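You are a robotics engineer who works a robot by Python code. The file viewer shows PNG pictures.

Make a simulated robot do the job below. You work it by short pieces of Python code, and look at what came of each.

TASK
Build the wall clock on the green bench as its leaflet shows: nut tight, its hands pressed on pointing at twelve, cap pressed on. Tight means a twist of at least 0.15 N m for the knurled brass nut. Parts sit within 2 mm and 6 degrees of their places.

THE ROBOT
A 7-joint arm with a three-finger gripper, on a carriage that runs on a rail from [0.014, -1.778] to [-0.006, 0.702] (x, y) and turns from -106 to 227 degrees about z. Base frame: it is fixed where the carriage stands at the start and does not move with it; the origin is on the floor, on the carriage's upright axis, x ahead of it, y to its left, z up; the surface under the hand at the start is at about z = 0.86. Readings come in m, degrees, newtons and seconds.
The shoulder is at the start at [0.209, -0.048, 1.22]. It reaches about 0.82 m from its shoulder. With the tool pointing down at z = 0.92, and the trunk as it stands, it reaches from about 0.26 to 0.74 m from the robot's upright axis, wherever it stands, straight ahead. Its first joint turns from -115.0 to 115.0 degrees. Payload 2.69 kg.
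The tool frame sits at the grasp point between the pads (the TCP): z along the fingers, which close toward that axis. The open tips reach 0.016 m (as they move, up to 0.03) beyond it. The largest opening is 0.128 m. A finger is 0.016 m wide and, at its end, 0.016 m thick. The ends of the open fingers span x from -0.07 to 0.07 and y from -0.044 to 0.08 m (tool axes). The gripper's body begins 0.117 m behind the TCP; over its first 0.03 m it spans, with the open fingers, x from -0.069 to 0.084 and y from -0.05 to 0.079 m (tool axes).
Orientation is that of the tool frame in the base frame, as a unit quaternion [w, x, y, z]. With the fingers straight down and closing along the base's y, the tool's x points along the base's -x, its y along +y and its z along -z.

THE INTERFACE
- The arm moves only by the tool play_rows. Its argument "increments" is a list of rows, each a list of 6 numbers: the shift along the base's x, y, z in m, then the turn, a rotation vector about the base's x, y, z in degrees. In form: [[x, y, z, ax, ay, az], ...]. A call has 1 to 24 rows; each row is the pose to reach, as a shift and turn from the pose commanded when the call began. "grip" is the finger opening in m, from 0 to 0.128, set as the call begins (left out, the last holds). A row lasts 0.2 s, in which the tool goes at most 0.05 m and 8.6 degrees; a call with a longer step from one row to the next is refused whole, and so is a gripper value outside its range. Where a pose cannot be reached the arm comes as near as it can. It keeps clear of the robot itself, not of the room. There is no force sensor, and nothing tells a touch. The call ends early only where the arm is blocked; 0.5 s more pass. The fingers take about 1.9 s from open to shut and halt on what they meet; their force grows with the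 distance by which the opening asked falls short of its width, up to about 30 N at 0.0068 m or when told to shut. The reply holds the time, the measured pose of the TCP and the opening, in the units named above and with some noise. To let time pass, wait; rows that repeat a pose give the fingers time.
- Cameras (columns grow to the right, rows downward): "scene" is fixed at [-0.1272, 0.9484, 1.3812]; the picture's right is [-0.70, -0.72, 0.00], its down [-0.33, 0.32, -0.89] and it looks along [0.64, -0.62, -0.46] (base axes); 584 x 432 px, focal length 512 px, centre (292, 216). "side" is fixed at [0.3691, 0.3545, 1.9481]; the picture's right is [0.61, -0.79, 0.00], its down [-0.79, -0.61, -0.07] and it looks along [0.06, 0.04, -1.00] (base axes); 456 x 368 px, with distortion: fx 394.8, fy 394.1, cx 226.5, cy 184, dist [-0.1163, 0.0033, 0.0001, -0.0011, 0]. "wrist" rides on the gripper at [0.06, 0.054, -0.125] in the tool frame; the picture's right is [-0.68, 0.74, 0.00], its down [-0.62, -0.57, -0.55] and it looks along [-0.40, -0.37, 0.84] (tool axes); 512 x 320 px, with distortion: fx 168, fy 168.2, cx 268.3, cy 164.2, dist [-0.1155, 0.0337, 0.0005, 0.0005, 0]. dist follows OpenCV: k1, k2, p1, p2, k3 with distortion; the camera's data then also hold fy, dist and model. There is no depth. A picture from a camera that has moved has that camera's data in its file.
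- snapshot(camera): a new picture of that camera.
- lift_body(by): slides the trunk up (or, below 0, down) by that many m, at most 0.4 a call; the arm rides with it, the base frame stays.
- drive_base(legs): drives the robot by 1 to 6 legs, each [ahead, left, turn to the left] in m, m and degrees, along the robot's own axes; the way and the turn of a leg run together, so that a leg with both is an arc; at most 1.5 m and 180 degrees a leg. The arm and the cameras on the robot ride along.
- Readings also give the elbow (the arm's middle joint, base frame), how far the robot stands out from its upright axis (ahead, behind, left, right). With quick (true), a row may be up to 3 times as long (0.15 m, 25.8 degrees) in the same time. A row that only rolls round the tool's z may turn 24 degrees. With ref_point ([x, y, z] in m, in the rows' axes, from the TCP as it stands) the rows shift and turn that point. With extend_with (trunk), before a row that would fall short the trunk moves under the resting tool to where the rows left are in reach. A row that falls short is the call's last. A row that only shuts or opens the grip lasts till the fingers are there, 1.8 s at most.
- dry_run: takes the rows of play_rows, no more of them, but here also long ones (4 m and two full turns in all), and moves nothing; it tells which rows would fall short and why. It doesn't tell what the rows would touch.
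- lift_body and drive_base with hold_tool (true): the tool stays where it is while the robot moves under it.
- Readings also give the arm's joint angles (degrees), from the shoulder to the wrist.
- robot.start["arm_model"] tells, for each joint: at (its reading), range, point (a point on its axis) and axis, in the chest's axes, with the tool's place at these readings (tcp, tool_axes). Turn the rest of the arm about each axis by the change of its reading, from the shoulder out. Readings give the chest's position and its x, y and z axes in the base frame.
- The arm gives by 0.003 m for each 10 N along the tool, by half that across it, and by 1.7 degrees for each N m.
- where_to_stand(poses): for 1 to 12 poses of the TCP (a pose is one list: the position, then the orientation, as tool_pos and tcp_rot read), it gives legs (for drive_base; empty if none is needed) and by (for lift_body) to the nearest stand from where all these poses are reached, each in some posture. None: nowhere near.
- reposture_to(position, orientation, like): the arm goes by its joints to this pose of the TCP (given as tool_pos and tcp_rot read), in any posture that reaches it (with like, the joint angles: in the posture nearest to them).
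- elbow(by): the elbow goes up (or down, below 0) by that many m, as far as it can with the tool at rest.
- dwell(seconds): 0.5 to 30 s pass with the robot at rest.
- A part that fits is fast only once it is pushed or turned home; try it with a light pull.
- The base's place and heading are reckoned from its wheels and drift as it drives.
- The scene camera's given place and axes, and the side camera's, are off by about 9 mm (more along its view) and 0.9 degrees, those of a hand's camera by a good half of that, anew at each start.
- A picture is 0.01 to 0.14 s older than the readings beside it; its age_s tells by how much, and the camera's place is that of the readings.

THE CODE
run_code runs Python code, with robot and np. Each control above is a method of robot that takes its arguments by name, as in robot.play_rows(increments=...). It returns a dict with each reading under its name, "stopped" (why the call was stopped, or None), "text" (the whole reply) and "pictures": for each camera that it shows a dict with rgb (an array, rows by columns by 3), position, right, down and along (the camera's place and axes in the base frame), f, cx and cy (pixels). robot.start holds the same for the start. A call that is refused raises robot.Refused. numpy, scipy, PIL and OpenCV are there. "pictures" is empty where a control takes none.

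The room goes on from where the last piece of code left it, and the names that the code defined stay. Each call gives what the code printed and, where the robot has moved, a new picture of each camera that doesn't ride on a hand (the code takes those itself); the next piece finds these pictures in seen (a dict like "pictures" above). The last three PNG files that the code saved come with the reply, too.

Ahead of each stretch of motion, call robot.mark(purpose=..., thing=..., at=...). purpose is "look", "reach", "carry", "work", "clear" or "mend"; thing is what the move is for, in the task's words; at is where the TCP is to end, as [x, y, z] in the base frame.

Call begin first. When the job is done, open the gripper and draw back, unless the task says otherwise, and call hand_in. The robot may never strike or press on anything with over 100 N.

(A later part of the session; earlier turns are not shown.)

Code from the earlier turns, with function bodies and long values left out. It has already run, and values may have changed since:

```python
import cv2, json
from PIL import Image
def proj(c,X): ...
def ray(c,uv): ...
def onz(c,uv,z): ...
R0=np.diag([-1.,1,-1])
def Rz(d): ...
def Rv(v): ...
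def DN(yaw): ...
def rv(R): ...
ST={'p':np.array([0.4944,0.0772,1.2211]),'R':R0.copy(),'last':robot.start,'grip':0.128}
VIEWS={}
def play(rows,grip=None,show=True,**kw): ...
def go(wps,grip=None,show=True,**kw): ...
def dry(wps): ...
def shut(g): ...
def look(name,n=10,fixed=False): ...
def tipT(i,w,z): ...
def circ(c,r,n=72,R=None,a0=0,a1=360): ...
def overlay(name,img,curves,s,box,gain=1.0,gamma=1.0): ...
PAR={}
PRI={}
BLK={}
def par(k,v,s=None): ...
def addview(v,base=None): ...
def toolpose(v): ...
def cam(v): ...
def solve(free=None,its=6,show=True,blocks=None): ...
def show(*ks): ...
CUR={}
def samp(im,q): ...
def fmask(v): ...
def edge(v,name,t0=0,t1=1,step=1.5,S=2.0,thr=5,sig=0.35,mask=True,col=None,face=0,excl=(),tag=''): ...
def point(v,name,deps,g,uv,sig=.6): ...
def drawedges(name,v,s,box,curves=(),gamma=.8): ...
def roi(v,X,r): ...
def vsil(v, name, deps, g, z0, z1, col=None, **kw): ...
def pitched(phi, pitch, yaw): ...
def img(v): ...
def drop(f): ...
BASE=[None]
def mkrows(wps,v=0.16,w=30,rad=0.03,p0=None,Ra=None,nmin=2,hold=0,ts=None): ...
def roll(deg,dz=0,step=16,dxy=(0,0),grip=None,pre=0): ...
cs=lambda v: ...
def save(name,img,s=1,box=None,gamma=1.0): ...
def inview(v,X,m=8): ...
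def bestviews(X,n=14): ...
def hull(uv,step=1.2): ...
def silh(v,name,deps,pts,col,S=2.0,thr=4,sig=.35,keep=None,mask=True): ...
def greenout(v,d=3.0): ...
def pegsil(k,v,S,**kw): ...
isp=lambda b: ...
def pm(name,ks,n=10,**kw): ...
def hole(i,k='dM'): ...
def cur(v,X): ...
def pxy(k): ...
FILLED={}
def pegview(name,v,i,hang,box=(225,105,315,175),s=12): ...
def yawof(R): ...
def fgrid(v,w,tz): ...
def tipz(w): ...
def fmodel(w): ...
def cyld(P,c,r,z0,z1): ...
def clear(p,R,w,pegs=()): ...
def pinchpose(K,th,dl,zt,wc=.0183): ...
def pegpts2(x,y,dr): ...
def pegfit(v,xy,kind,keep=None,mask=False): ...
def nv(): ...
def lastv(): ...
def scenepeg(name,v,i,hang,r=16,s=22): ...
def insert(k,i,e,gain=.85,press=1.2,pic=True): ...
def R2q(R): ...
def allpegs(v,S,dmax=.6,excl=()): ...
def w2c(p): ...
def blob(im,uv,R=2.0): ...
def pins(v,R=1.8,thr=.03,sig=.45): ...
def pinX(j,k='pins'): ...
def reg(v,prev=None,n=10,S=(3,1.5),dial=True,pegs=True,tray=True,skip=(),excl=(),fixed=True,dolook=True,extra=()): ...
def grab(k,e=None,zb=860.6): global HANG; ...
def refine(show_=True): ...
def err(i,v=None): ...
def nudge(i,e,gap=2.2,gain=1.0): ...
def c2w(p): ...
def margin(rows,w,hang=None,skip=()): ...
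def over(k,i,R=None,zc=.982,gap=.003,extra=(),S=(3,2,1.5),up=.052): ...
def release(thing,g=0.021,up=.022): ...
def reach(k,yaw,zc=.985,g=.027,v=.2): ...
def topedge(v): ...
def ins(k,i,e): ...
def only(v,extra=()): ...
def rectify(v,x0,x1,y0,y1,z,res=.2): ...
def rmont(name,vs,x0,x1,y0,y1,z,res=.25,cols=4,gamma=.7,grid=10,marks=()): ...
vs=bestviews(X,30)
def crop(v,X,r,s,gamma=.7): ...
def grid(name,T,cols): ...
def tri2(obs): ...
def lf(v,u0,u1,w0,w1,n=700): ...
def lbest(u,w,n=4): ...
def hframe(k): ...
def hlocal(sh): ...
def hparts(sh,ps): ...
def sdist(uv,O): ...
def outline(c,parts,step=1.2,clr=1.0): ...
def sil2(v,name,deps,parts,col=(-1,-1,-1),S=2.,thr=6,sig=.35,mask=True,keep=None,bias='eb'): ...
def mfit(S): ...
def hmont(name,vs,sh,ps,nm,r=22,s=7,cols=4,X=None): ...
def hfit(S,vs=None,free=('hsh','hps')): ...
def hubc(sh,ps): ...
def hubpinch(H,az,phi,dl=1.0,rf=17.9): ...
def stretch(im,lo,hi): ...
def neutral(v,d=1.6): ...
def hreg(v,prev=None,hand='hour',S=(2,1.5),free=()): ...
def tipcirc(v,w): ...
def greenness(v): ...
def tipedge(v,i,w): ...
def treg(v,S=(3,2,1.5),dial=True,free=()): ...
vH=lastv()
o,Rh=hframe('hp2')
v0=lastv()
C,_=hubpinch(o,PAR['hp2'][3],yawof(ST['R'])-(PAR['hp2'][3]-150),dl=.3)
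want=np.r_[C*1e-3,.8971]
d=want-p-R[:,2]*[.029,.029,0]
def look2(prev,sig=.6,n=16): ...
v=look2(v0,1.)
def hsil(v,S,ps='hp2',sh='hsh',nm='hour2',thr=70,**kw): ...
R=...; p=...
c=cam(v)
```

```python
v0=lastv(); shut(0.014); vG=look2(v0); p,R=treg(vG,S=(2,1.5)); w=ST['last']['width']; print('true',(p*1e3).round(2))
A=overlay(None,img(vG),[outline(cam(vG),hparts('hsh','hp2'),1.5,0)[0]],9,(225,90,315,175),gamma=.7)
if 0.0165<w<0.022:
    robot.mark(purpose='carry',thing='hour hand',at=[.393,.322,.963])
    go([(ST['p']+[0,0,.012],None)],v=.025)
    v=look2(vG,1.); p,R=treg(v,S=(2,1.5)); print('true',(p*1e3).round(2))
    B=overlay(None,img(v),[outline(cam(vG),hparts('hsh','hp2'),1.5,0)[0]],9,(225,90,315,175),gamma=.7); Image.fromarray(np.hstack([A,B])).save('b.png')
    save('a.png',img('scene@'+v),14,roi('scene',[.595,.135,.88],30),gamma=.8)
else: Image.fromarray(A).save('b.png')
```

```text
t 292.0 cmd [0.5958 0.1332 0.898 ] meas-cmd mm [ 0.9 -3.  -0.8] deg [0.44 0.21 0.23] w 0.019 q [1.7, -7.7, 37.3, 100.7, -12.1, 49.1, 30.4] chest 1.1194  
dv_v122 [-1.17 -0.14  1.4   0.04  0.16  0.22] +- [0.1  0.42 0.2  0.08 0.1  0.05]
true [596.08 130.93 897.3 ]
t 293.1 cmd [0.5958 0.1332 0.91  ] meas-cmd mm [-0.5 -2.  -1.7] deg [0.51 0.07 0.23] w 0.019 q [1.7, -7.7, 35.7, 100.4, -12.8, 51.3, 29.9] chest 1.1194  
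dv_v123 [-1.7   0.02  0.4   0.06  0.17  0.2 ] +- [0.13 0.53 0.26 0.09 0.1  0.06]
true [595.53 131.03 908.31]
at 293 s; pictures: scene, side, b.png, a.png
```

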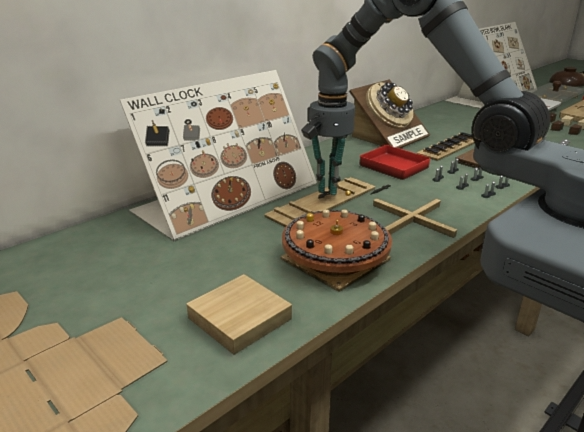

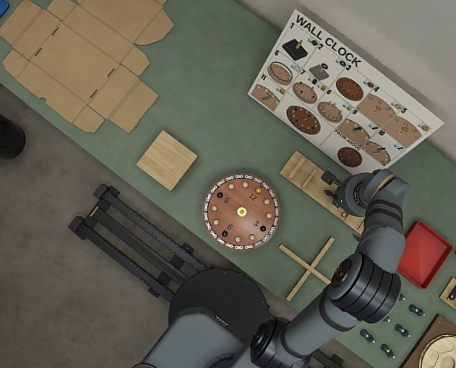

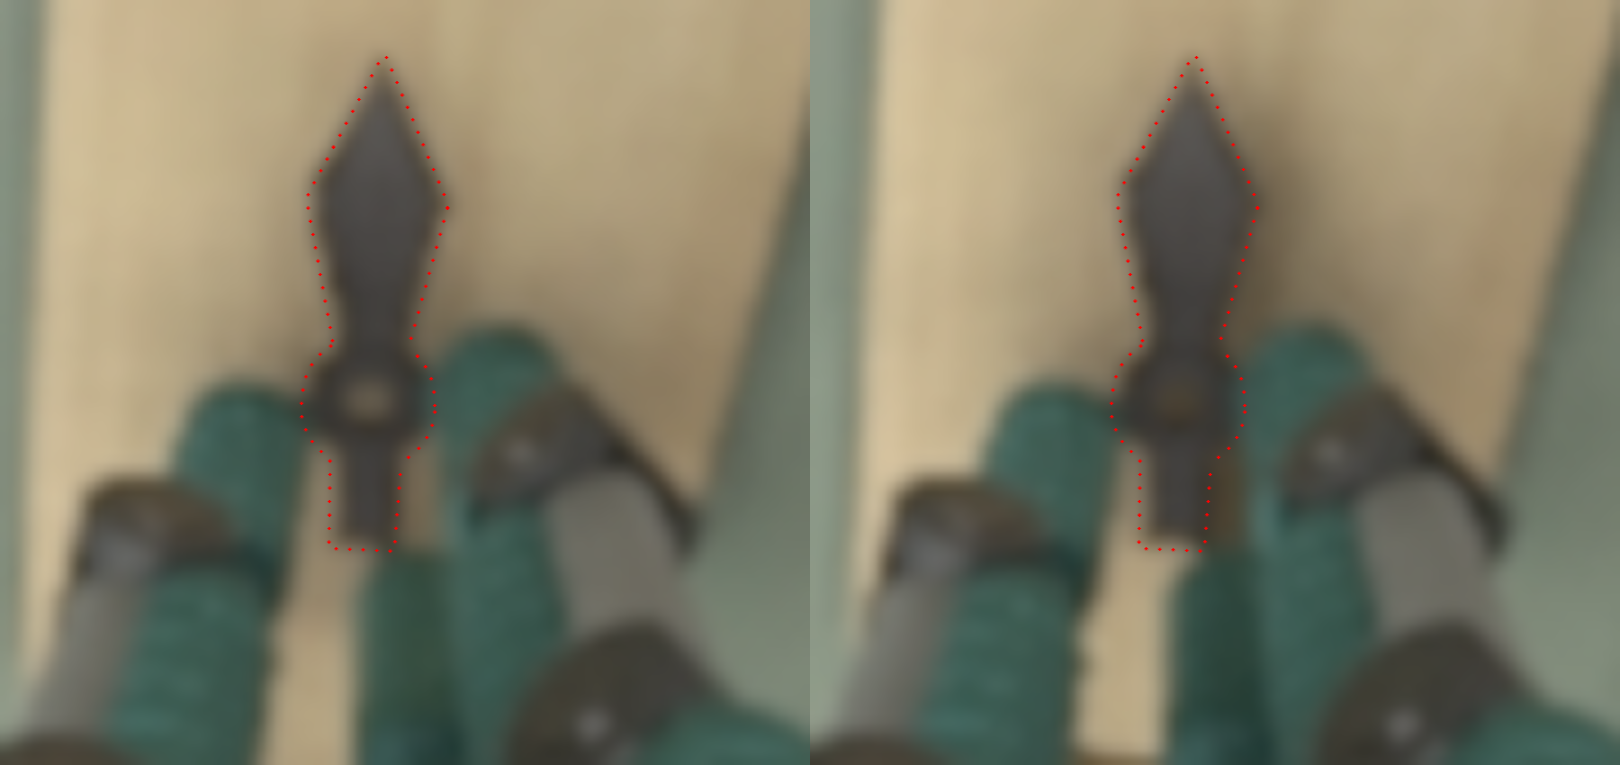

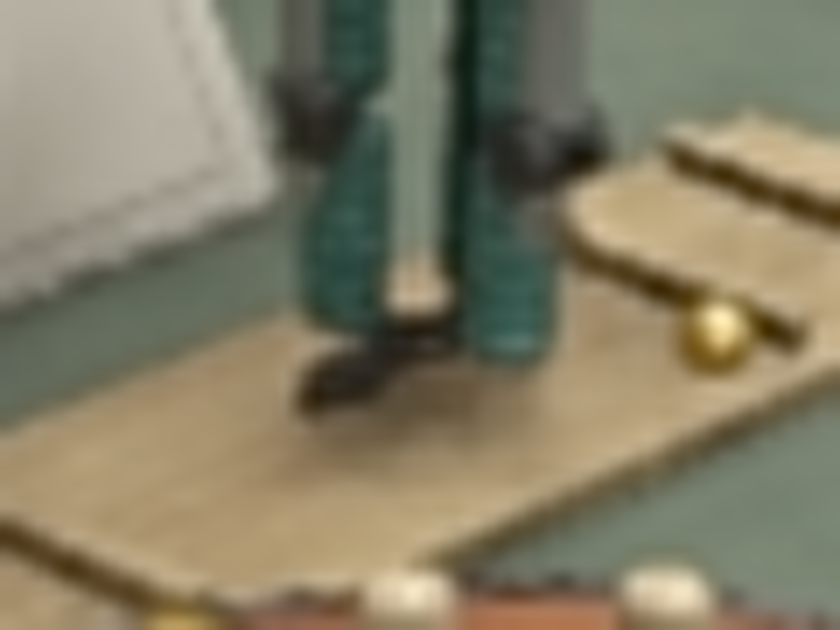

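```python
import inspect
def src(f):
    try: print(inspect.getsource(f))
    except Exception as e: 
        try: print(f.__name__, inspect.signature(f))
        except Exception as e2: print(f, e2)
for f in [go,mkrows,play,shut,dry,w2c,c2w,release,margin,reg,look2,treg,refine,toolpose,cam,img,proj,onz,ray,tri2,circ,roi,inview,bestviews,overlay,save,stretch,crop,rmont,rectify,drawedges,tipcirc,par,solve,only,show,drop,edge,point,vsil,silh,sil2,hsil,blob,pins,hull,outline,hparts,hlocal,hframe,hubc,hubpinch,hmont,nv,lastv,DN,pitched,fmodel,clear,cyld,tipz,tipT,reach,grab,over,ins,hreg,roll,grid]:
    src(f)
print(ST)
```

```text
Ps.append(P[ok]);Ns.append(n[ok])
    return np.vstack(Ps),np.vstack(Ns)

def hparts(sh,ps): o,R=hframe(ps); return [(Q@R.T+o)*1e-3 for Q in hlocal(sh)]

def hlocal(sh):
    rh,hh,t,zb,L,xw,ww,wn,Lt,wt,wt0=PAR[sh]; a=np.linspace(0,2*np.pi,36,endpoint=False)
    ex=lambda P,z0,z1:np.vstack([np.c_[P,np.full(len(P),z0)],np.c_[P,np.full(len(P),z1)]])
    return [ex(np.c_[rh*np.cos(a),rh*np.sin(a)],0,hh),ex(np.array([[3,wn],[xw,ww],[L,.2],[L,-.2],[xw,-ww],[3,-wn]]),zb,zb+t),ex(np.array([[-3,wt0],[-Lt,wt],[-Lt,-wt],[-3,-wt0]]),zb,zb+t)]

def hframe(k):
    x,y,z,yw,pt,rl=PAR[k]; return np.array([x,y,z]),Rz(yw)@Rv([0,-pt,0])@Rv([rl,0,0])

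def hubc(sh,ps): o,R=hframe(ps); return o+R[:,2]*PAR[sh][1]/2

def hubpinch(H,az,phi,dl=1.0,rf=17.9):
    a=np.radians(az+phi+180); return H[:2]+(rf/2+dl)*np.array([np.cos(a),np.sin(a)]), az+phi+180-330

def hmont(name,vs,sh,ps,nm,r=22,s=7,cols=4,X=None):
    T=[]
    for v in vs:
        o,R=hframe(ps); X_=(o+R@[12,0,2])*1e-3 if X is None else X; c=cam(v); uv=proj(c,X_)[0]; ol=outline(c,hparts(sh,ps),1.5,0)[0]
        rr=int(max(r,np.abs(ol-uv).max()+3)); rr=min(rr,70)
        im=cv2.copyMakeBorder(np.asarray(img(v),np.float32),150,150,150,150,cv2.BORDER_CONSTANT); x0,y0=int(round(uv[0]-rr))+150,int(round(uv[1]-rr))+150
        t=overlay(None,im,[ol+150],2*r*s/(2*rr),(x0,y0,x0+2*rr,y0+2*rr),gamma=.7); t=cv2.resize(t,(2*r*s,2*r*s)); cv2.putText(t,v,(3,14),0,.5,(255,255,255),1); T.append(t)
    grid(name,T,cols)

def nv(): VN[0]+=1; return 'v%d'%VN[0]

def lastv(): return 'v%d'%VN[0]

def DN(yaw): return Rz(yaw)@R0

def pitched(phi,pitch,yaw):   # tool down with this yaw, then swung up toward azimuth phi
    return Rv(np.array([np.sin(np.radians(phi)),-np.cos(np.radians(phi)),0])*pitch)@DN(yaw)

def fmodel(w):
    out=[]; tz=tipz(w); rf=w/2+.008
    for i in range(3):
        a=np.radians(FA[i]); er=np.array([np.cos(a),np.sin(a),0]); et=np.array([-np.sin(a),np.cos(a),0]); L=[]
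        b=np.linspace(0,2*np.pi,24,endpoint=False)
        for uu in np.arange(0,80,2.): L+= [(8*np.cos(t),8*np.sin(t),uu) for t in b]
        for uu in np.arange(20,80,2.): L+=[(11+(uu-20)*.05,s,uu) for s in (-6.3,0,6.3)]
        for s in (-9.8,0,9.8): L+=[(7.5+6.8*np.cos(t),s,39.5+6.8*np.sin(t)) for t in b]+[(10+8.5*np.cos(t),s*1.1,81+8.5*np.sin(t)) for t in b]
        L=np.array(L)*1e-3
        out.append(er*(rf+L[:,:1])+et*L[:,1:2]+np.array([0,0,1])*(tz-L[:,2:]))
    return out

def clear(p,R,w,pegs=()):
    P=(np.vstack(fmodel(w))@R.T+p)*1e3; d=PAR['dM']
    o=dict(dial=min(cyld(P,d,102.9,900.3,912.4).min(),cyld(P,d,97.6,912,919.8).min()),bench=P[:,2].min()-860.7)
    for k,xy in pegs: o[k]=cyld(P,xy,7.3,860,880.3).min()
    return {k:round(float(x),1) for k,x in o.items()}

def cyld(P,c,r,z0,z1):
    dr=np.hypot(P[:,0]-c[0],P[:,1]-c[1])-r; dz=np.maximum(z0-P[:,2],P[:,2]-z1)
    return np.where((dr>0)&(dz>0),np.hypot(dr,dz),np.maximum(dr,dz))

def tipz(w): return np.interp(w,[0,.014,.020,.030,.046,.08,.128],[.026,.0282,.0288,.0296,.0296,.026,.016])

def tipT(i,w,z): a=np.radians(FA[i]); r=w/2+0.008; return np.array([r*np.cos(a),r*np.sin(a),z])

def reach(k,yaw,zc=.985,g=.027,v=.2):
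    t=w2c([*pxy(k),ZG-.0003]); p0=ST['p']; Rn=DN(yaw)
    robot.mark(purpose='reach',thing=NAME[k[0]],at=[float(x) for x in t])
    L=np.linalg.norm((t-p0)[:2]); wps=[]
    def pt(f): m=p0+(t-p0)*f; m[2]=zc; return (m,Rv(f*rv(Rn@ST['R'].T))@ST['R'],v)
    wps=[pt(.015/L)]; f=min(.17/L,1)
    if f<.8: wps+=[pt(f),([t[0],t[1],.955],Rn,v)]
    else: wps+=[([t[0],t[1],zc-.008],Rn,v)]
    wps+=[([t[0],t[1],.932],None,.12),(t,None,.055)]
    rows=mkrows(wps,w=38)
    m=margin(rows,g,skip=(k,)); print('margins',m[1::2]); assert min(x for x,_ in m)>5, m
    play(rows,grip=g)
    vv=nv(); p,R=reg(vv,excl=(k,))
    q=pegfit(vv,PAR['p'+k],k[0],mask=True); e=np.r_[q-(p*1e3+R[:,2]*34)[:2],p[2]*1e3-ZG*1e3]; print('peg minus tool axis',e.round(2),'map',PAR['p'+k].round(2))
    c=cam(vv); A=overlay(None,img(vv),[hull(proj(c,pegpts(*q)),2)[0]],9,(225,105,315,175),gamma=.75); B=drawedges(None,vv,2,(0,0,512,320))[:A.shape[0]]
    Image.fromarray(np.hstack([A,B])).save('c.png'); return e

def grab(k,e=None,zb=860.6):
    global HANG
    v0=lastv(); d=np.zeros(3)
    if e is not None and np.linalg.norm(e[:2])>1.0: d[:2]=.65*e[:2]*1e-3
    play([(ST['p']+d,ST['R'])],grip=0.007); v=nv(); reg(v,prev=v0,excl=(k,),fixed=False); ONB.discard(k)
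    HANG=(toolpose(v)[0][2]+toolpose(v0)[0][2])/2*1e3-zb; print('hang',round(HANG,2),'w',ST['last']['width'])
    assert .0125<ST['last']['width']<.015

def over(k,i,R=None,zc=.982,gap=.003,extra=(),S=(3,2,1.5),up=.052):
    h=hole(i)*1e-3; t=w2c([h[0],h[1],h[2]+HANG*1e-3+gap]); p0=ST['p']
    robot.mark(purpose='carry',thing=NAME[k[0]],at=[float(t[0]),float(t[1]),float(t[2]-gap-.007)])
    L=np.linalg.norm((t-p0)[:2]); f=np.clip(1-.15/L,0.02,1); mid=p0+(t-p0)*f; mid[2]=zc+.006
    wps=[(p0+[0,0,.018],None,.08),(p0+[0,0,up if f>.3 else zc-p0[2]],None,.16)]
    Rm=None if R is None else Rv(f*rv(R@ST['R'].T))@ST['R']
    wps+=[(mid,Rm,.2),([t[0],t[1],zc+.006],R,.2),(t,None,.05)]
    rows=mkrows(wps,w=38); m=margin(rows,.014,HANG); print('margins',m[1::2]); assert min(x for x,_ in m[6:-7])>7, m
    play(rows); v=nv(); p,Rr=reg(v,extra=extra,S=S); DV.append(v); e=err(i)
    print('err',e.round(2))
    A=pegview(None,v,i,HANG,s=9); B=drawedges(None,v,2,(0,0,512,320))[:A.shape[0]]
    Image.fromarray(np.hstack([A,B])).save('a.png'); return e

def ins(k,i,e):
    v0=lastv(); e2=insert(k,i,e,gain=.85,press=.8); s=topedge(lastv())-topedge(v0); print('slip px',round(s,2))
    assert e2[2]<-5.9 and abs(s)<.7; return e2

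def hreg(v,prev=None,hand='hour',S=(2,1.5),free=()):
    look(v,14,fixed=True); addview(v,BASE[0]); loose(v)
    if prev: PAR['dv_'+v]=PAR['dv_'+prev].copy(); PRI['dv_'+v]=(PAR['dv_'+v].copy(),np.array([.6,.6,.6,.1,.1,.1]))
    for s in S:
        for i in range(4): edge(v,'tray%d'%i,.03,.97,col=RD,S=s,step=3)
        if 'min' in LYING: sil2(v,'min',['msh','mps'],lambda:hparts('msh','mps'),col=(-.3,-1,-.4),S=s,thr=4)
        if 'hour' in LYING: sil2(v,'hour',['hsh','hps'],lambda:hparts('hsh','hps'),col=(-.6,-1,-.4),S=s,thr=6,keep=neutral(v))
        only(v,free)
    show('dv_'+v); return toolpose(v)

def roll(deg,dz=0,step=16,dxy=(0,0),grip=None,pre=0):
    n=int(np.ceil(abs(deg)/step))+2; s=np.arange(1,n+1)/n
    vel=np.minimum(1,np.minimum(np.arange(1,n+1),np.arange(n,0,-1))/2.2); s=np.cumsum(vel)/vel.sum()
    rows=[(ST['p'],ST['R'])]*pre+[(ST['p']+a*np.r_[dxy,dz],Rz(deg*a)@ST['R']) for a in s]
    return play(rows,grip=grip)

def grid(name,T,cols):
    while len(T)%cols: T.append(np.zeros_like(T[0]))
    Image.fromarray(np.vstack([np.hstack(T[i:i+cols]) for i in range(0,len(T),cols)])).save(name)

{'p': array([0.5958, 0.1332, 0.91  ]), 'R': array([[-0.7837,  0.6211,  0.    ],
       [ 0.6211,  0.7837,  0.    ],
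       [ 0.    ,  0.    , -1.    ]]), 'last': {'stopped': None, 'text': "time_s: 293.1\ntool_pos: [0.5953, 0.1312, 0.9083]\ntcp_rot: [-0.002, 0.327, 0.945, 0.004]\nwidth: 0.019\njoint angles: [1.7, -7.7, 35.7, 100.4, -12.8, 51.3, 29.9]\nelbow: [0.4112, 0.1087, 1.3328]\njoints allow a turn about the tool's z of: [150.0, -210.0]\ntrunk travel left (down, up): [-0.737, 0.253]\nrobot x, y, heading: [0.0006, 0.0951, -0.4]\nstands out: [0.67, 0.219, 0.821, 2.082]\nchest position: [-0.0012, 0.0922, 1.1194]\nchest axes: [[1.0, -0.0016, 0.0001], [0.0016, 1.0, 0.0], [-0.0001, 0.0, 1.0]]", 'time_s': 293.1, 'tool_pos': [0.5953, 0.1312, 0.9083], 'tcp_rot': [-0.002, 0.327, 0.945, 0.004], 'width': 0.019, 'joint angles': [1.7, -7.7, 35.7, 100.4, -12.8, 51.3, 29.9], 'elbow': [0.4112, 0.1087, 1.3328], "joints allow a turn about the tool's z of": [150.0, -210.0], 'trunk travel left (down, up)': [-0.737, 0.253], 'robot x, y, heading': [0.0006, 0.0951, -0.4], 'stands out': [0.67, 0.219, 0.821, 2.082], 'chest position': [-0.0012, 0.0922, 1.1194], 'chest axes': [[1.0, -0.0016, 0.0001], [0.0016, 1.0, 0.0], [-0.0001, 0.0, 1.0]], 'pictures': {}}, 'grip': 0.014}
at 293 s; pictures: none, as the robot has not moved
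```

```python
print(type(lf), getattr(lf,'shape',None))
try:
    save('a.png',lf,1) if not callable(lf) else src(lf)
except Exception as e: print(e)
save('b.png',img('v123'),2.5,gamma=.8)
X=np.array([402.15,322,936])*1e-3
vs=[v for v in VIEWS if v.startswith('v') and 'dv_'+v in PAR and inview(v,X) is not None and int(v[1:])>55]
L=sorted([(round(inview(v,X)[1],3),v) for v in vs if not fmask(v)[tuple(inview(v,X)[0][::-1].round().astype(int))]]); print(L)
grid('c.png',[crop(v,X,22,7) for d,v in L[:20]],5)
show('hsh','hp2','msh','mps','dM','pins','eb'); print([k for k in PAR if not k.startswith('dv_')])
```

```text
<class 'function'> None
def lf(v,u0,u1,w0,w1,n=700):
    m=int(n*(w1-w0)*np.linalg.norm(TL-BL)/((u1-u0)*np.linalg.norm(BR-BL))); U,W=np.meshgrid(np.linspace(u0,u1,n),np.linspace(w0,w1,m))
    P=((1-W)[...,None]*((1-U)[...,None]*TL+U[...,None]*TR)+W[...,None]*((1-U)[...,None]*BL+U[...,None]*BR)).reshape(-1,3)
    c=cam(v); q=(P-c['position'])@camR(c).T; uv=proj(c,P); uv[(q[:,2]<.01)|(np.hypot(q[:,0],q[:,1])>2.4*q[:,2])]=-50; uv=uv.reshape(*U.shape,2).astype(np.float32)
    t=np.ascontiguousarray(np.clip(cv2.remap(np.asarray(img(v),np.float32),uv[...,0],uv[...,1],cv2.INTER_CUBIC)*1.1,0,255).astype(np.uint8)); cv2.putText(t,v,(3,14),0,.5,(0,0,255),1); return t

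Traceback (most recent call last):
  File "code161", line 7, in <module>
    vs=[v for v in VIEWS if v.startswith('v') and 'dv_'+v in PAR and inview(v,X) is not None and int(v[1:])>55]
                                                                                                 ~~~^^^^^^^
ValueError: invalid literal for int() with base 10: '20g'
at 293 s; pictures: b.png
```

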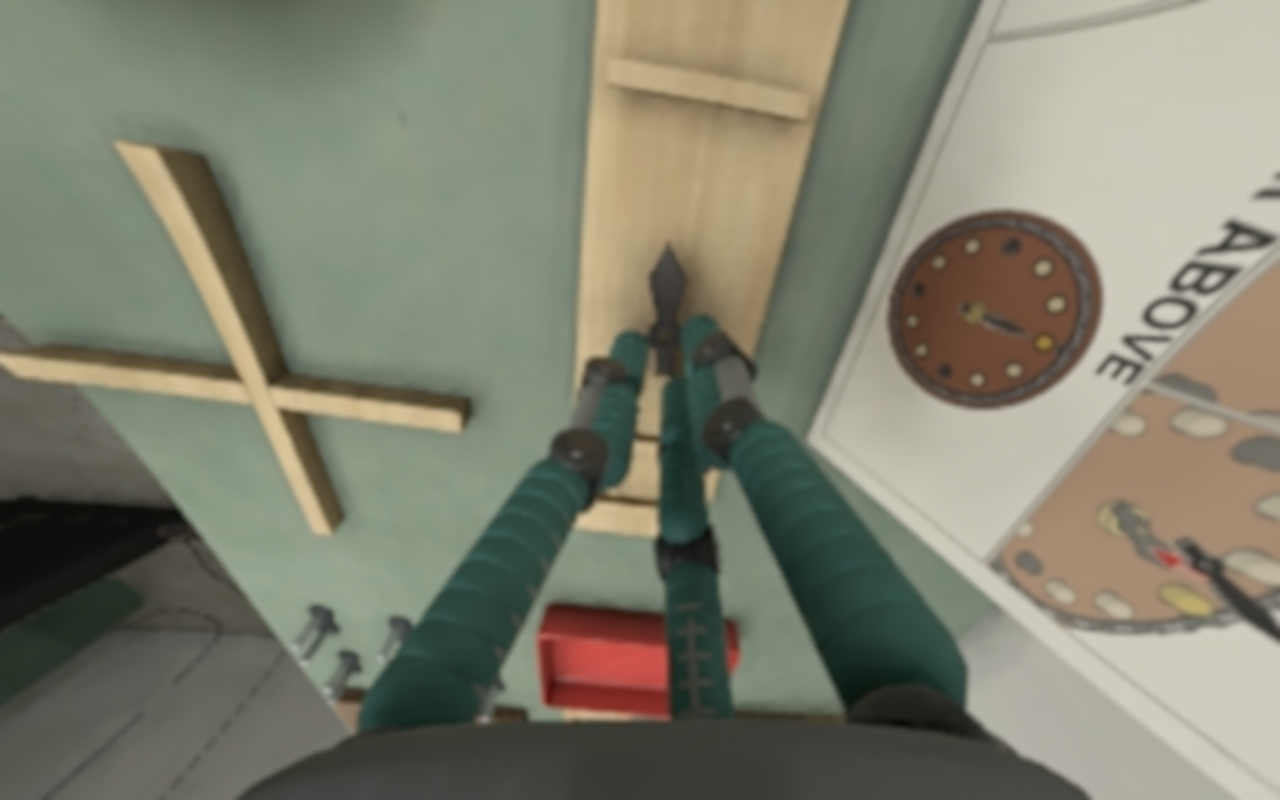

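```python
X=np.array([402.15,322,936])*1e-3
vs=[v for v in VIEWS if v.startswith('v') and v[1:].isdigit() and 'dv_'+v in PAR and inview(v,X) is not None and int(v[1:])>40]
L=sorted([(round(inview(v,X)[1],3),v) for v in vs if not fmask(v)[tuple(inview(v,X)[0][::-1].round().astype(int))]]); print(L)
grid('c.png',[crop(v,X,22,7) for d,v in L[:20]],5)
show('hsh','hp2','msh','mps','dM','pins','eb'); print([k for k in PAR if not k.startswith('dv_')])
```

```text
[(np.float64(0.148), 'v64'), (np.float64(0.149), 'v71'), (np.float64(0.154), 'v91'), (np.float64(0.155), 'v87'), (np.float64(0.158), 'v63'), (np.float64(0.158), 'v70'), (np.float64(0.162), 'v69'), (np.float64(0.165), 'v86'), (np.float64(0.165), 'v90'), (np.float64(0.166), 'v96'), (np.float64(0.167), 'v42'), (np.float64(0.167), 'v43'), (np.float64(0.168), 'v44'), (np.float64(0.169), 'v75'), (np.float64(0.172), 'v100'), (np.float64(0.176), 'v95'), (np.float64(0.178), 'v74'), (np.float64(0.18), 'v79'), (np.float64(0.181), 'v99'), (np.float64(0.188), 'v78'), (np.float64(0.197), 'v65'), (np.float64(0.198), 'v55'), (np.float64(0.201), 'v54'), (np.float64(0.204), 'v94'), (np.float64(0.206), 'v53'), (np.float64(0.207), 'v111'), (np.float64(0.215), 'v110'), (np.float64(0.283), 'v98'), (np.float64(0.313), 'v77'), (np.float64(0.314), 'v76')]
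hsh [ 7.62  3.35  3.07  0.06 38.17 23.38  7.48  3.27 18.3   3.92  4.19] +- [0.08 0.3  0.18 0.09 0.32 0.29 0.07 0.16 0.25 0.13 0.29]
hp2 [592.54 139.51 866.91  96.46   0.01   0.  ] +- [0.06 0.22 0.05 0.15 0.1  0.1 ]
msh [ 7.72  1.63  2.03  0.01 63.34 35.56  5.88  4.19 19.32  4.31  5.05] +- [0.14 0.46 0.29 0.1  0.72 0.67 0.11 0.17 0.4  0.19 0.32]
mps [541.   -20.37 860.28  89.34  -0.38  -0.22] +- [0.06 0.34 0.22 0.09 0.23 1.05]
dM [402.15 322.01 919.51  -0.07   0.09  -0.26] +- [0.07 0.09 0.05 0.04 0.03 0.03]
pins [402.21 322.49 920.33  92.75   6.02] +- [0.07 0.09 0.09 0.03 0.03]
eb [0.32] +- [0.06]
['he', 'scene', 'side', 'Pblk1', 'Pblk2', 'Pbw', 'Pcap', 'Pcard', 'Pcross', 'Pdialc', 'Pgold', 'Ph12', 'Ph3', 'Ph6', 'Ph9', 'Pleaf', 'Pleaf2', 'Pmintail', 'Pmintip', 'Pmv1', 'Pmv2', 'Pmv3', 'Pnut', 'Ppl1', 'Ppl2', 'Ppl3', 'Ppl4', 'Prub', 'PsA', 'PsB', 'PsC', 'PsD', 'Pshaft', 'Ptr1', 'Ptr2', 'Ptr3', 'Ptr4', 'Pw1', 'Pw2', 'Pw3', 'Pw4', 'Pw5', 'tzo', 'tz46', 'plate', 'tray', 'mov', 'cyl', 'dial', 'drim', 'rub', 'rib1', 'rib2', 'dh', 'fing', 'fe', 'rubb', 'nut', 'bw', 'tz36', 'tz27', 'sh', 'dbot', 'tz44', 'bench', 'iw', 'iscene', 'iside', 'dA', 'dB', 'dC', 'dD', 'dE', 'dF', 'dG', 'dH', 'bwh', 'tz20', 'nuth', 'dI', 'dJ', 'dK', 'dL', 'dqv34', 'dqv35', 'dqv36', 'dqv37a', 'dqv37b', 'dqv38a', 'dqv38b', 'dqv39a', 'dqv39b', 'dqv40', 'dqv41a', 'dqv41b', 'dqv42', 'nzv32', 'nzv33', 'nzv34', 'nzv35', 'nzv36', 'nzv37a', 'nzv37b', 'nzv38a', 'nzv38b', 'nzv39a', 'nzv39b', 'nzv40', 'nzv41a', 'nzv42', 'nzv0', 'nzv1', 'nzv2', 'nzv3', 'nzv9', 'nzv13', 'dqv43', 'nzv43', 'dqv44', 'nzv44', 'ring', 'rsec', 'rph', 'dM', 'r2', 'r3', 'r4', 'r5', 'pegs', 'pG', 'pK1', 'pK2', 'pK3', 'pW1', 'pW2', 'pW3', 'pW4', 'pW5', 'pW6', 'pW7', 'pW8', 'pegsK', 'tmp', 'B1', 'pins', 'dzv56', 'dzv59', 'dzv61', 'dzv63', 'dzv64',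 'dzv65', 'dzv66', 'dzv67', 'B2', 'B3', 'msh', 'mps', 'hsh', 'hps', 'eb', 'sh_v45', 'sh_v47', 'sh_v3', 'sh_v50', 'sh_v1', 'sh_v96', 'sh_v94', 'sh_v43', 'sh_v35', 'sh_v55', 'sh_v83', 'sh_v87', 'sh_v41b', 'sh_v86', 'hp2']
at 293 s; pictures: c.png
```

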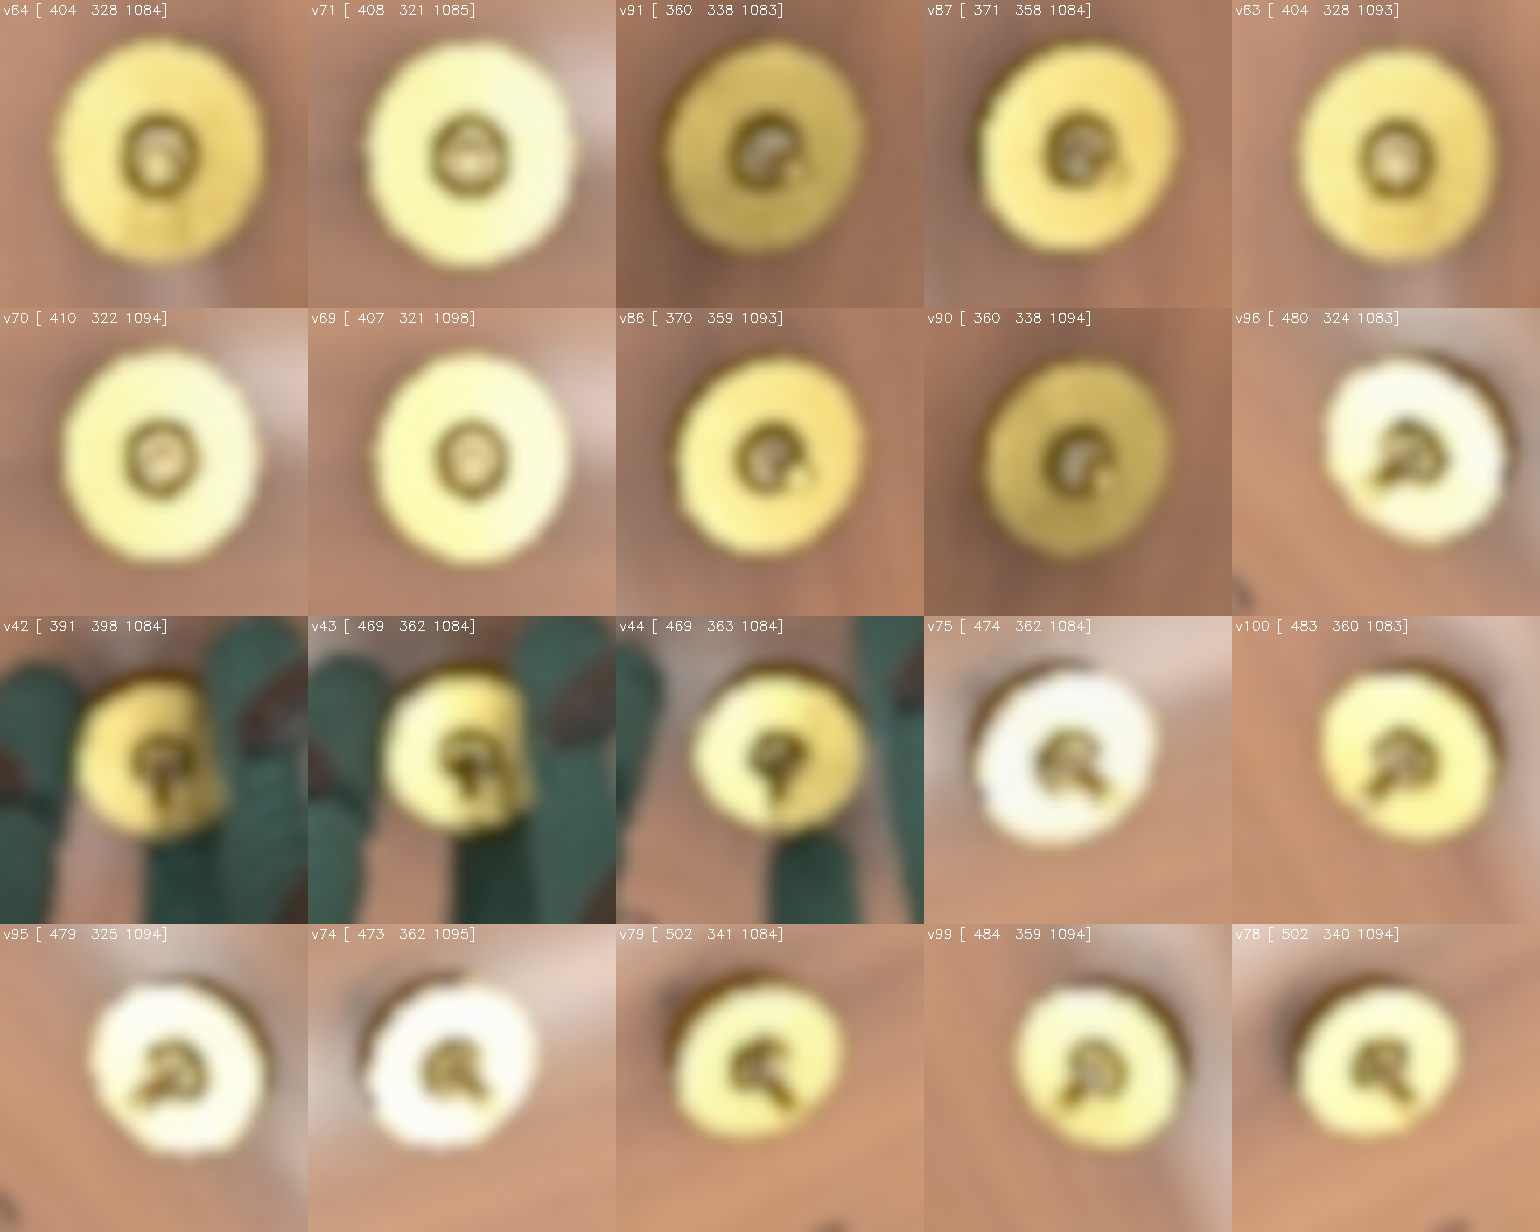

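```python
NV=['v63','v64','v69','v70','v71','v86','v87','v90','v91','v95','v96','v99','v100','v74','v75','v78','v79','v94']
par('nutM',[402.15,322,931.3,12.5],[2,2,2,1])
CUR['nutM']=(['nutM'],lambda t:(PAR['nutM'][:3]+PAR['nutM'][3]*np.c_[np.cos(2*np.pi*t),np.sin(2*np.pi*t),0*t])*1e-3)
for S in (2.5,1.5):
    for v in NV: edge(v,'nutM',S=S,step=2,thr=5,col=None)
    solve(free=['nutM'],blocks=lambda k:len(k)>2 and k[2]=='nutM'); show('nutM')
base=PAR['nutM'].copy()
for v in NV:
    PRI['nutM']=(base.copy(),np.array([2,2,.001,.5])); PAR['nutM']=base.copy()
    solve(free=['nutM'],blocks=lambda k:len(k)>2 and k[2]=='nutM' and k[1]==v,show=False); print(v,(PAR['nutM']-base).round(2),('e',v,'pins') in BLK, (cam(v)['position']*1e3).round(0))
PAR['nutM']=base.copy(); PRI['nutM']=(base.copy(),np.array([.1,.1,.1,.1]))
T=[]
for v in NV[:18]:
    c=cam(v); X=base[:3]*1e-3; u=proj(c,X)[0]; r=20
    t=overlay(None,img(v),[proj(c,circ(X,base[3]*1e-3,24)),proj(c,circ([X[0],X[1],.946],.0016,8)),proj(c,circ([X[0],X[1],.936],.0026,10))],7,(u[0]-r,u[1]-r,u[0]-r+2*r,u[1]-r+2*r),gamma=1.3); T.append(cv2.resize(t,(280,280)))
grid('c.png',T,6)
show('sh','Pshaft','nut','nuth')
```

```text
cost 118.8 n 759 it 2
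nutM [402.66 321.61 930.41  11.91] +- [0.03 0.03 0.09 0.02]
cost 120.1 n 725 it 2
nutM [402.65 321.61 930.39  11.92] +- [0.03 0.03 0.09 0.02]
v63 [ 0.1   0.1  -0.   -0.08] True [ 404.  328. 1093.]
v64 [ 0.07  0.07 -0.   -0.06] True [ 404.  328. 1084.]
v69 [-0.05 -0.17  0.    0.03] True [ 407.  321. 1098.]
v70 [-0.08 -0.04  0.    0.01] True [ 410.  322. 1094.]
v71 [-0.4  -0.1   0.    0.02] True [ 408.  321. 1085.]
v86 [ 0.08 -0.18  0.    0.  ] True [ 370.  359. 1093.]
v87 [ 0.08 -0.1   0.    0.01] True [ 371.  358. 1084.]
v90 [ 0.19 -0.08 -0.   -0.16] True [ 360.  338. 1094.]
v91 [-0.02 -0.06 -0.   -0.13] True [ 360.  338. 1083.]
v95 [-0.02  0.2   0.    0.09] True [ 479.  325. 1094.]
v96 [ 0.57 -0.34 -0.    0.07] True [ 480.  324. 1083.]
v99 [-0.06  0.12  0.    0.03] True [ 484.  359. 1094.]
v100 [ 0.19  0.2  -0.    0.04] True [ 483.  360. 1083.]
v74 [-0.13 -0.07  0.    0.08] True [ 473.  362. 1095.]
v75 [-0.3   0.19  0.    0.1 ] True [ 474.  362. 1084.]
v78 [0.   0.09 0.   0.14] True [ 502.  340. 1094.]
v79 [ 0.04  0.46 -0.    0.06] True [ 502.  341. 1084.]
v94 [-0.11  0.17  0.    0.13] True [ 479.  315. 1125.]
sh [402.97 320.48 945.79] +- [0.35 0.41 0.62]
Pshaft [402.41 321.99 946.11] +- [57.25 67.27 46.9 ]
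nut [611.56 182.19 874.15  11.94 867.48] +- [0.08 0.07 0.29 0.06 0.38]
nuth [4.42] +- [0.07]
at 293 s; pictures: c.png
```

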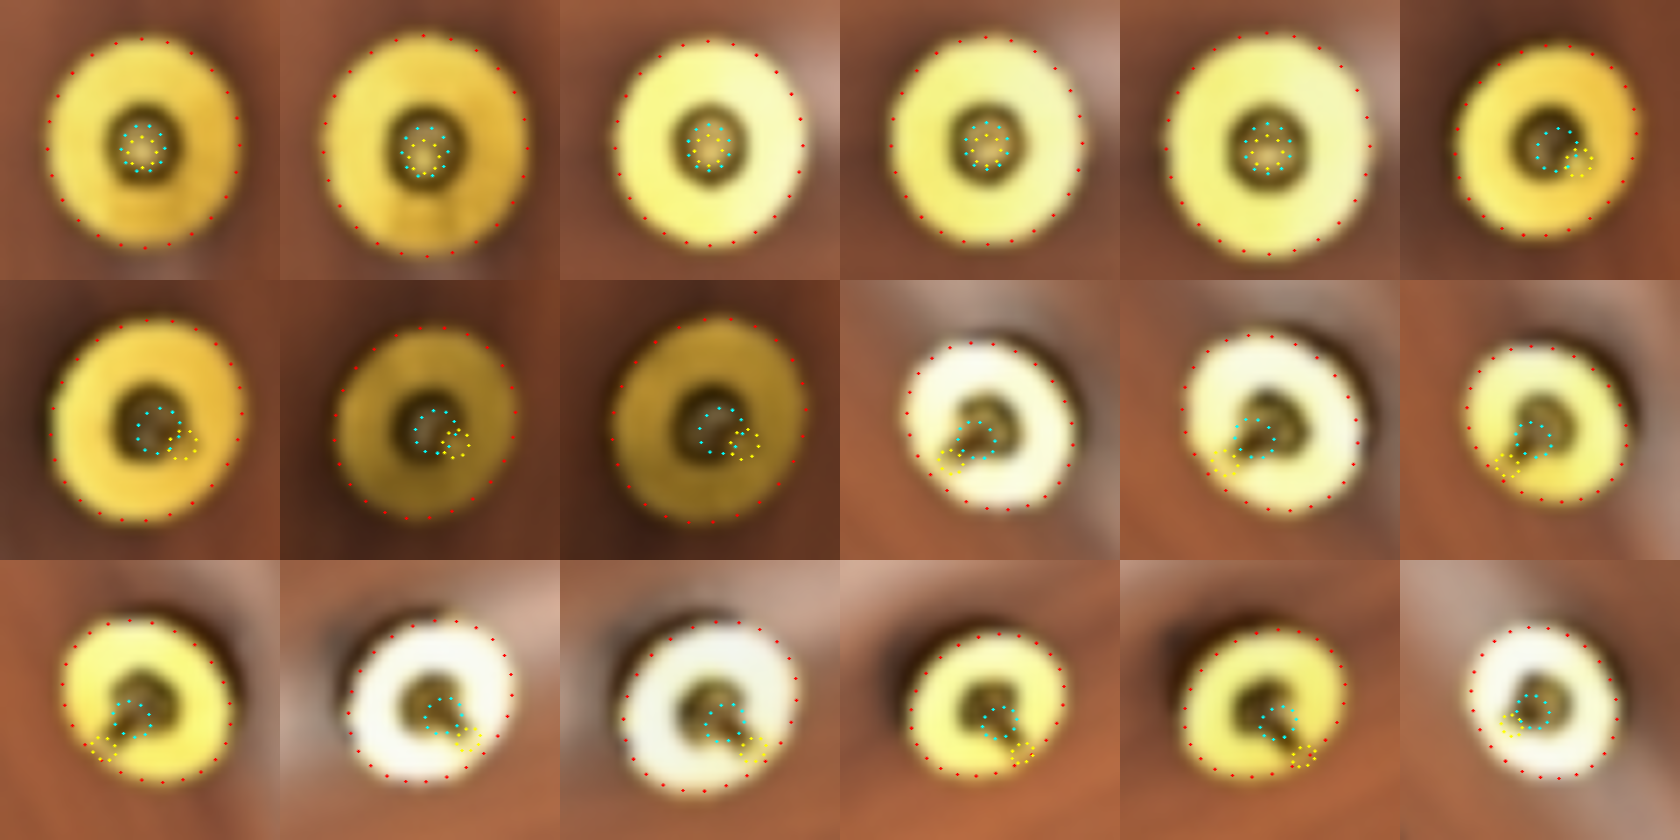

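```python
def axview(v,c0,z0,z1,hw=14,res=.1):
    c=cam(v); d=np.array(c0)-c['position'][:2]*1e3; d/=np.linalg.norm(d); t=np.array([d[1],-d[0]])
    U,Z=np.meshgrid(np.arange(-hw,hw,res),np.arange(z1,z0,-res)); P=np.stack([c0[0]+U*t[0],c0[1]+U*t[1],Z],-1).reshape(-1,3)*1e-3
    uv=proj(c,P).reshape(*U.shape,2).astype(np.float32); im=cv2.remap(np.asarray(img(v),np.float32),uv[...,0],uv[...,1],cv2.INTER_CUBIC)
    im=np.ascontiguousarray(np.clip(255*(np.clip(im,0,255)/255)**.8,0,255).astype(np.uint8))
    for z in np.arange(np.ceil(z0/5)*5,z1,5): cv2.line(im,(0,int((z1-z)/res)),(12,int((z1-z)/res)),(255,0,0),1); cv2.putText(im,'%d'%z,(14,int((z1-z)/res)+4),0,.35,(255,0,0),1)
    e=np.degrees(np.arctan2(c['position'][2]*1e3-936,np.linalg.norm(np.array(c0)-c['position'][:2]*1e3)))
    cv2.putText(im,'%s e%d d%d'%(v,e,np.linalg.norm(c['position']*1e3-[*c0,936])),(45,14),0,.45,(255,255,255),1); return im
X=np.array([402.65,321.6,936])*1e-3
vs=[v for v in VIEWS if v.startswith('v') and 'dv_'+v in PAR and inview(v,X) is not None]
L=[]
for v in vs:
    if fmask(v)[tuple(inview(v,X)[0][::-1].round().astype(int))]: continue
    c=cam(v); d=c['position']-X; e=np.degrees(np.arctan2(d[2],np.hypot(d[0],d[1]))); 
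    u=proj(c,[X,X+[0,0,.01]]); L.append((round(float(np.linalg.norm(u[1]-u[0])),1),v,round(e)))
L.sort(reverse=True); print(L)
grid('c.png',[axview(v,(402.65,321.6),915,955) for _,v,e in L[:18]],6)
print([ (v) for v in VIEWS if v.startswith('v') and 'dv_'+v in PAR][:60])
```

```text
[(18.6, 'v77', 18), (18.5, 'v76', 18), (16.9, 'v20g', 22), (16.7, 'v20', 22), (13.1, 'v19', 25), (9.4, 'v98', 20), (7.4, 'v13', -4), (7.1, 'v14', -9), (6.9, 'v15', -12), (6.7, 'v16', -13), (6.5, 'v17', -17), (6.2, 'v55', 48), (6.2, 'v18', -1), (6.1, 'v111', 45), (6.0, 'v79', 56), (6.0, 'v54', 49), (5.9, 'v7', 60), (5.8, 'v100', 59), (5.7, 'v53', 50), (5.7, 'v110', 47), (5.6, 'v75', 61), (5.5, 'v96', 62), (5.4, 'v78', 57), (5.2, 'v99', 60), (5.0, 'v44', 62), (5.0, 'v43', 62), (5.0, 'v41a', 62), (5.0, 'v24', 62), (4.9, 'v74', 63), (4.9, 'v42', 62), (4.9, 'v41b', 63), (4.9, 'v23', 63), (4.8, 'v95', 64), (4.8, 'v40', 63), (4.8, 'v39b', 63), (4.8, 'v39a', 63), (4.8, 'v38b', 63), (4.8, 'v38a', 63), (4.8, 'v37b', 63), (4.8, 'v37a', 63), (4.8, 'v36', 63), (4.7, 'v35', 63), (4.7, 'v34', 63), (4.7, 'v33', 63), (4.6, 'v22', 63), (4.5, 'v32', 64), (4.4, 'v6', 64), (4.0, 'v87', 72), (3.9, 'v91', 73), (3.8, 'v21', 66), (3.7, 'v31', 66), (3.6, 'v94', 68), (3.6, 'v86', 73), (3.6, 'v5', 67), (3.4, 'v90', 74), (3.4, 'v4', 69), (3.2, 'v8', 68), (0.7, 'v64', 87), (0.6, 'v70', 87), (0.6, 'v63', 88), (0.5, 'v71', 88), (0.4, 'v69', 88), (0.3, 'v65', 88)]
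['v0', 'v1', 'v2', 'v3', 'v3g', 'v4', 'v5', 'v6', 'v7', 'v8', 'v9', 'v10', 'v11', 'v12', 'v13', 'v14', 'v15', 'v16', 'v17', 'v18', 'v19', 'v20', 'v20g', 'v21', 'v22', 'v23', 'v24', 'v25', 'v26', 'v27', 'v28', 'v29', 'v30', 'v31', 'v32', 'v33', 'v34', 'v35', 'v36', 'v37a', 'v37b', 'v38a', 'v38b', 'v39a', 'v39b', 'v40', 'v41a', 'v41b', 'v42', 'v43', 'v44', 'v45', 'v47', 'v48', 'v49', 'v50', 'v51', 'v52', 'v53', 'v54']
at 293 s; pictures: c.png
```

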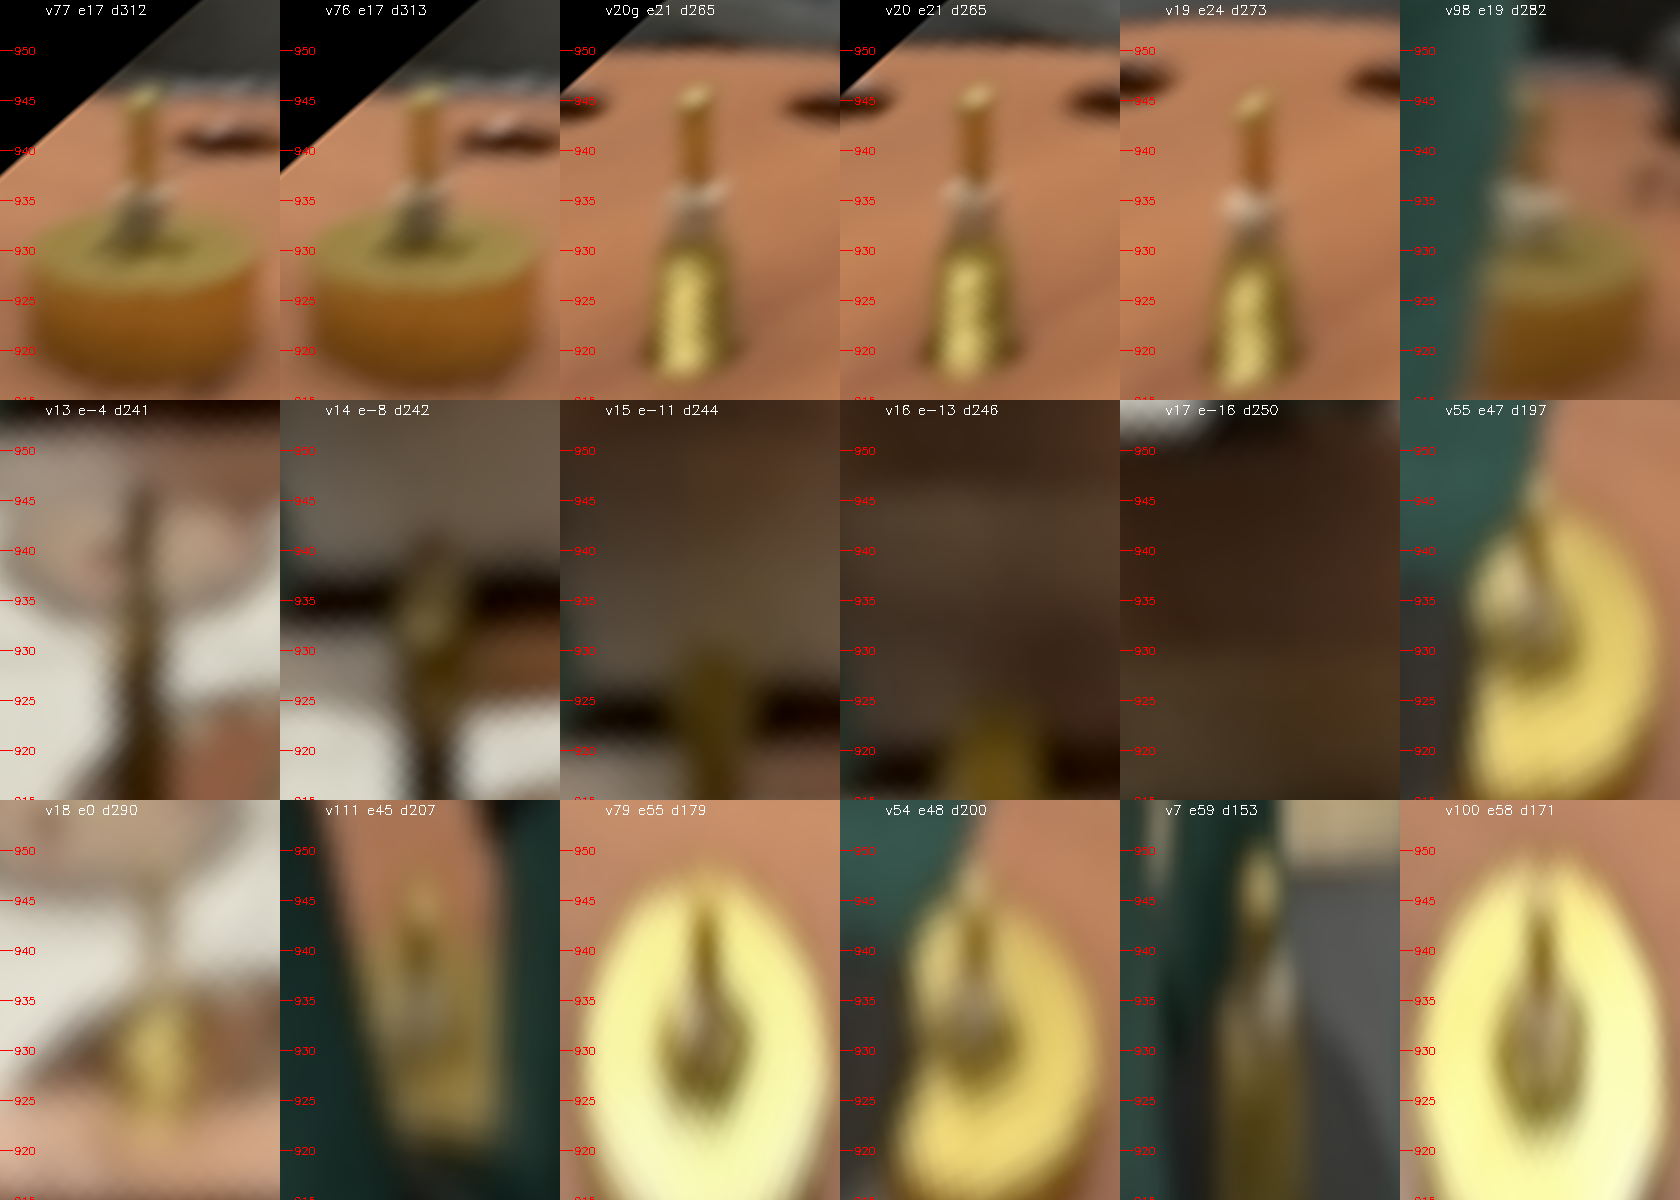

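```python
SH=np.array([402.65,321.6])
print('holes',[ (i,hole(i).round(1)) for i in (0,3,6,9)], FILLED)
p,R=toolpose('v122'); o,Rh=hframe('hp2')
HT={'o':R.T@(o-p*1e3),'R':R.T@Rh}; print('hub in tool',HT['o'].round(2), rv(HT['R']@R0.T).round(2))
def handpose(v):
    p,R=toolpose(v); return p*1e3+R@HT['o'],R@HT['R']
def azof(R): return np.degrees(np.arctan2(R[1,0],R[0,0]))
def tooltarget(z,az=-.26,xy=None):
    Rw=Rz(az)@HT['R'].T; pw=np.r_[SH if xy is None else xy,z]-Rw@HT['o']
    return w2c(pw*1e-3),Rv(PAR[BASE[0]][3:]).T@Rw
t,Rt=tooltarget(950); print(t.round(4),yawof(Rt),rv(Rt@DN(yawof(Rt)).T).round(2), PAR['B3'].round(2))
o3,R3=handpose('v123'); print(o3.round(2),azof(R3))
p0=ST['p']; 
def Rint(f,Ra,Rb): return Rv(f*rv(Rb@Ra.T))@Ra
wps=[(p0+[0,0,.03],None,.1),(np.r_[(p0+(t-p0)*.12)[:2],.975],Rint(.1,ST['R'],Rt),.16),(np.r_[(p0+(t-p0)*.5)[:2],.997],Rint(.5,ST['R'],Rt),.18),(np.r_[t[:2],.997],Rt,.18),(t,None,.04)]
rows=mkrows(wps,w=36); print(len(rows)); m=margin(rows,.019); print(m[1::2])
print(dry([(r[0],r[1]) for r in rows[::2]]+[rows[-1]]))
```

```text
holes [(0, array([473.1, 321.7, 919.5])), (3, array([401.8, 251.1, 919.5])), (6, array([331.2, 322.3, 919.5])), (9, array([402.5, 392.9, 919.5]))] {0: 'G', 3: 'K3', 6: 'K2', 9: 'K1', 10: 'W2', 11: 'W1', 5: 'W8', 4: 'W3', 2: 'W5', 1: 'W4', 8: 'W6', 7: 'W7'}
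hub in tool [ 7.95  4.47 30.45] [   0.36    0.15 -134.39]
[0.3931 0.3224 0.9823] -134.9037477657946 [-0.28 -0.19 -0.  ] [ 0.71 -2.81 -1.58  0.28 -0.12  0.26]
[591.98 139.62 877.91] 96.44980530453982
19
[(9.3, 'tray'), (24.0, 'tray'), (45.5, 'tray'), (63.4, 'tray'), (72.9, 'tray'), (77.1, 'tray'), (68.9, 'dial'), (55.9, 'dial'), (47.8, 'dial'), (41.7, 'h1'), (34.1, 'h1'), (33.2, 'h1'), (33.3, 'h2'), (26.5, 'shaft'), (19.8, 'shaft'), (18.2, 'shaft'), (13.4, 'shaft'), (8.1, 'shaft'), (6.2, 'shaft')]
every row is in reach
at 293 s; pictures: scene, side
```

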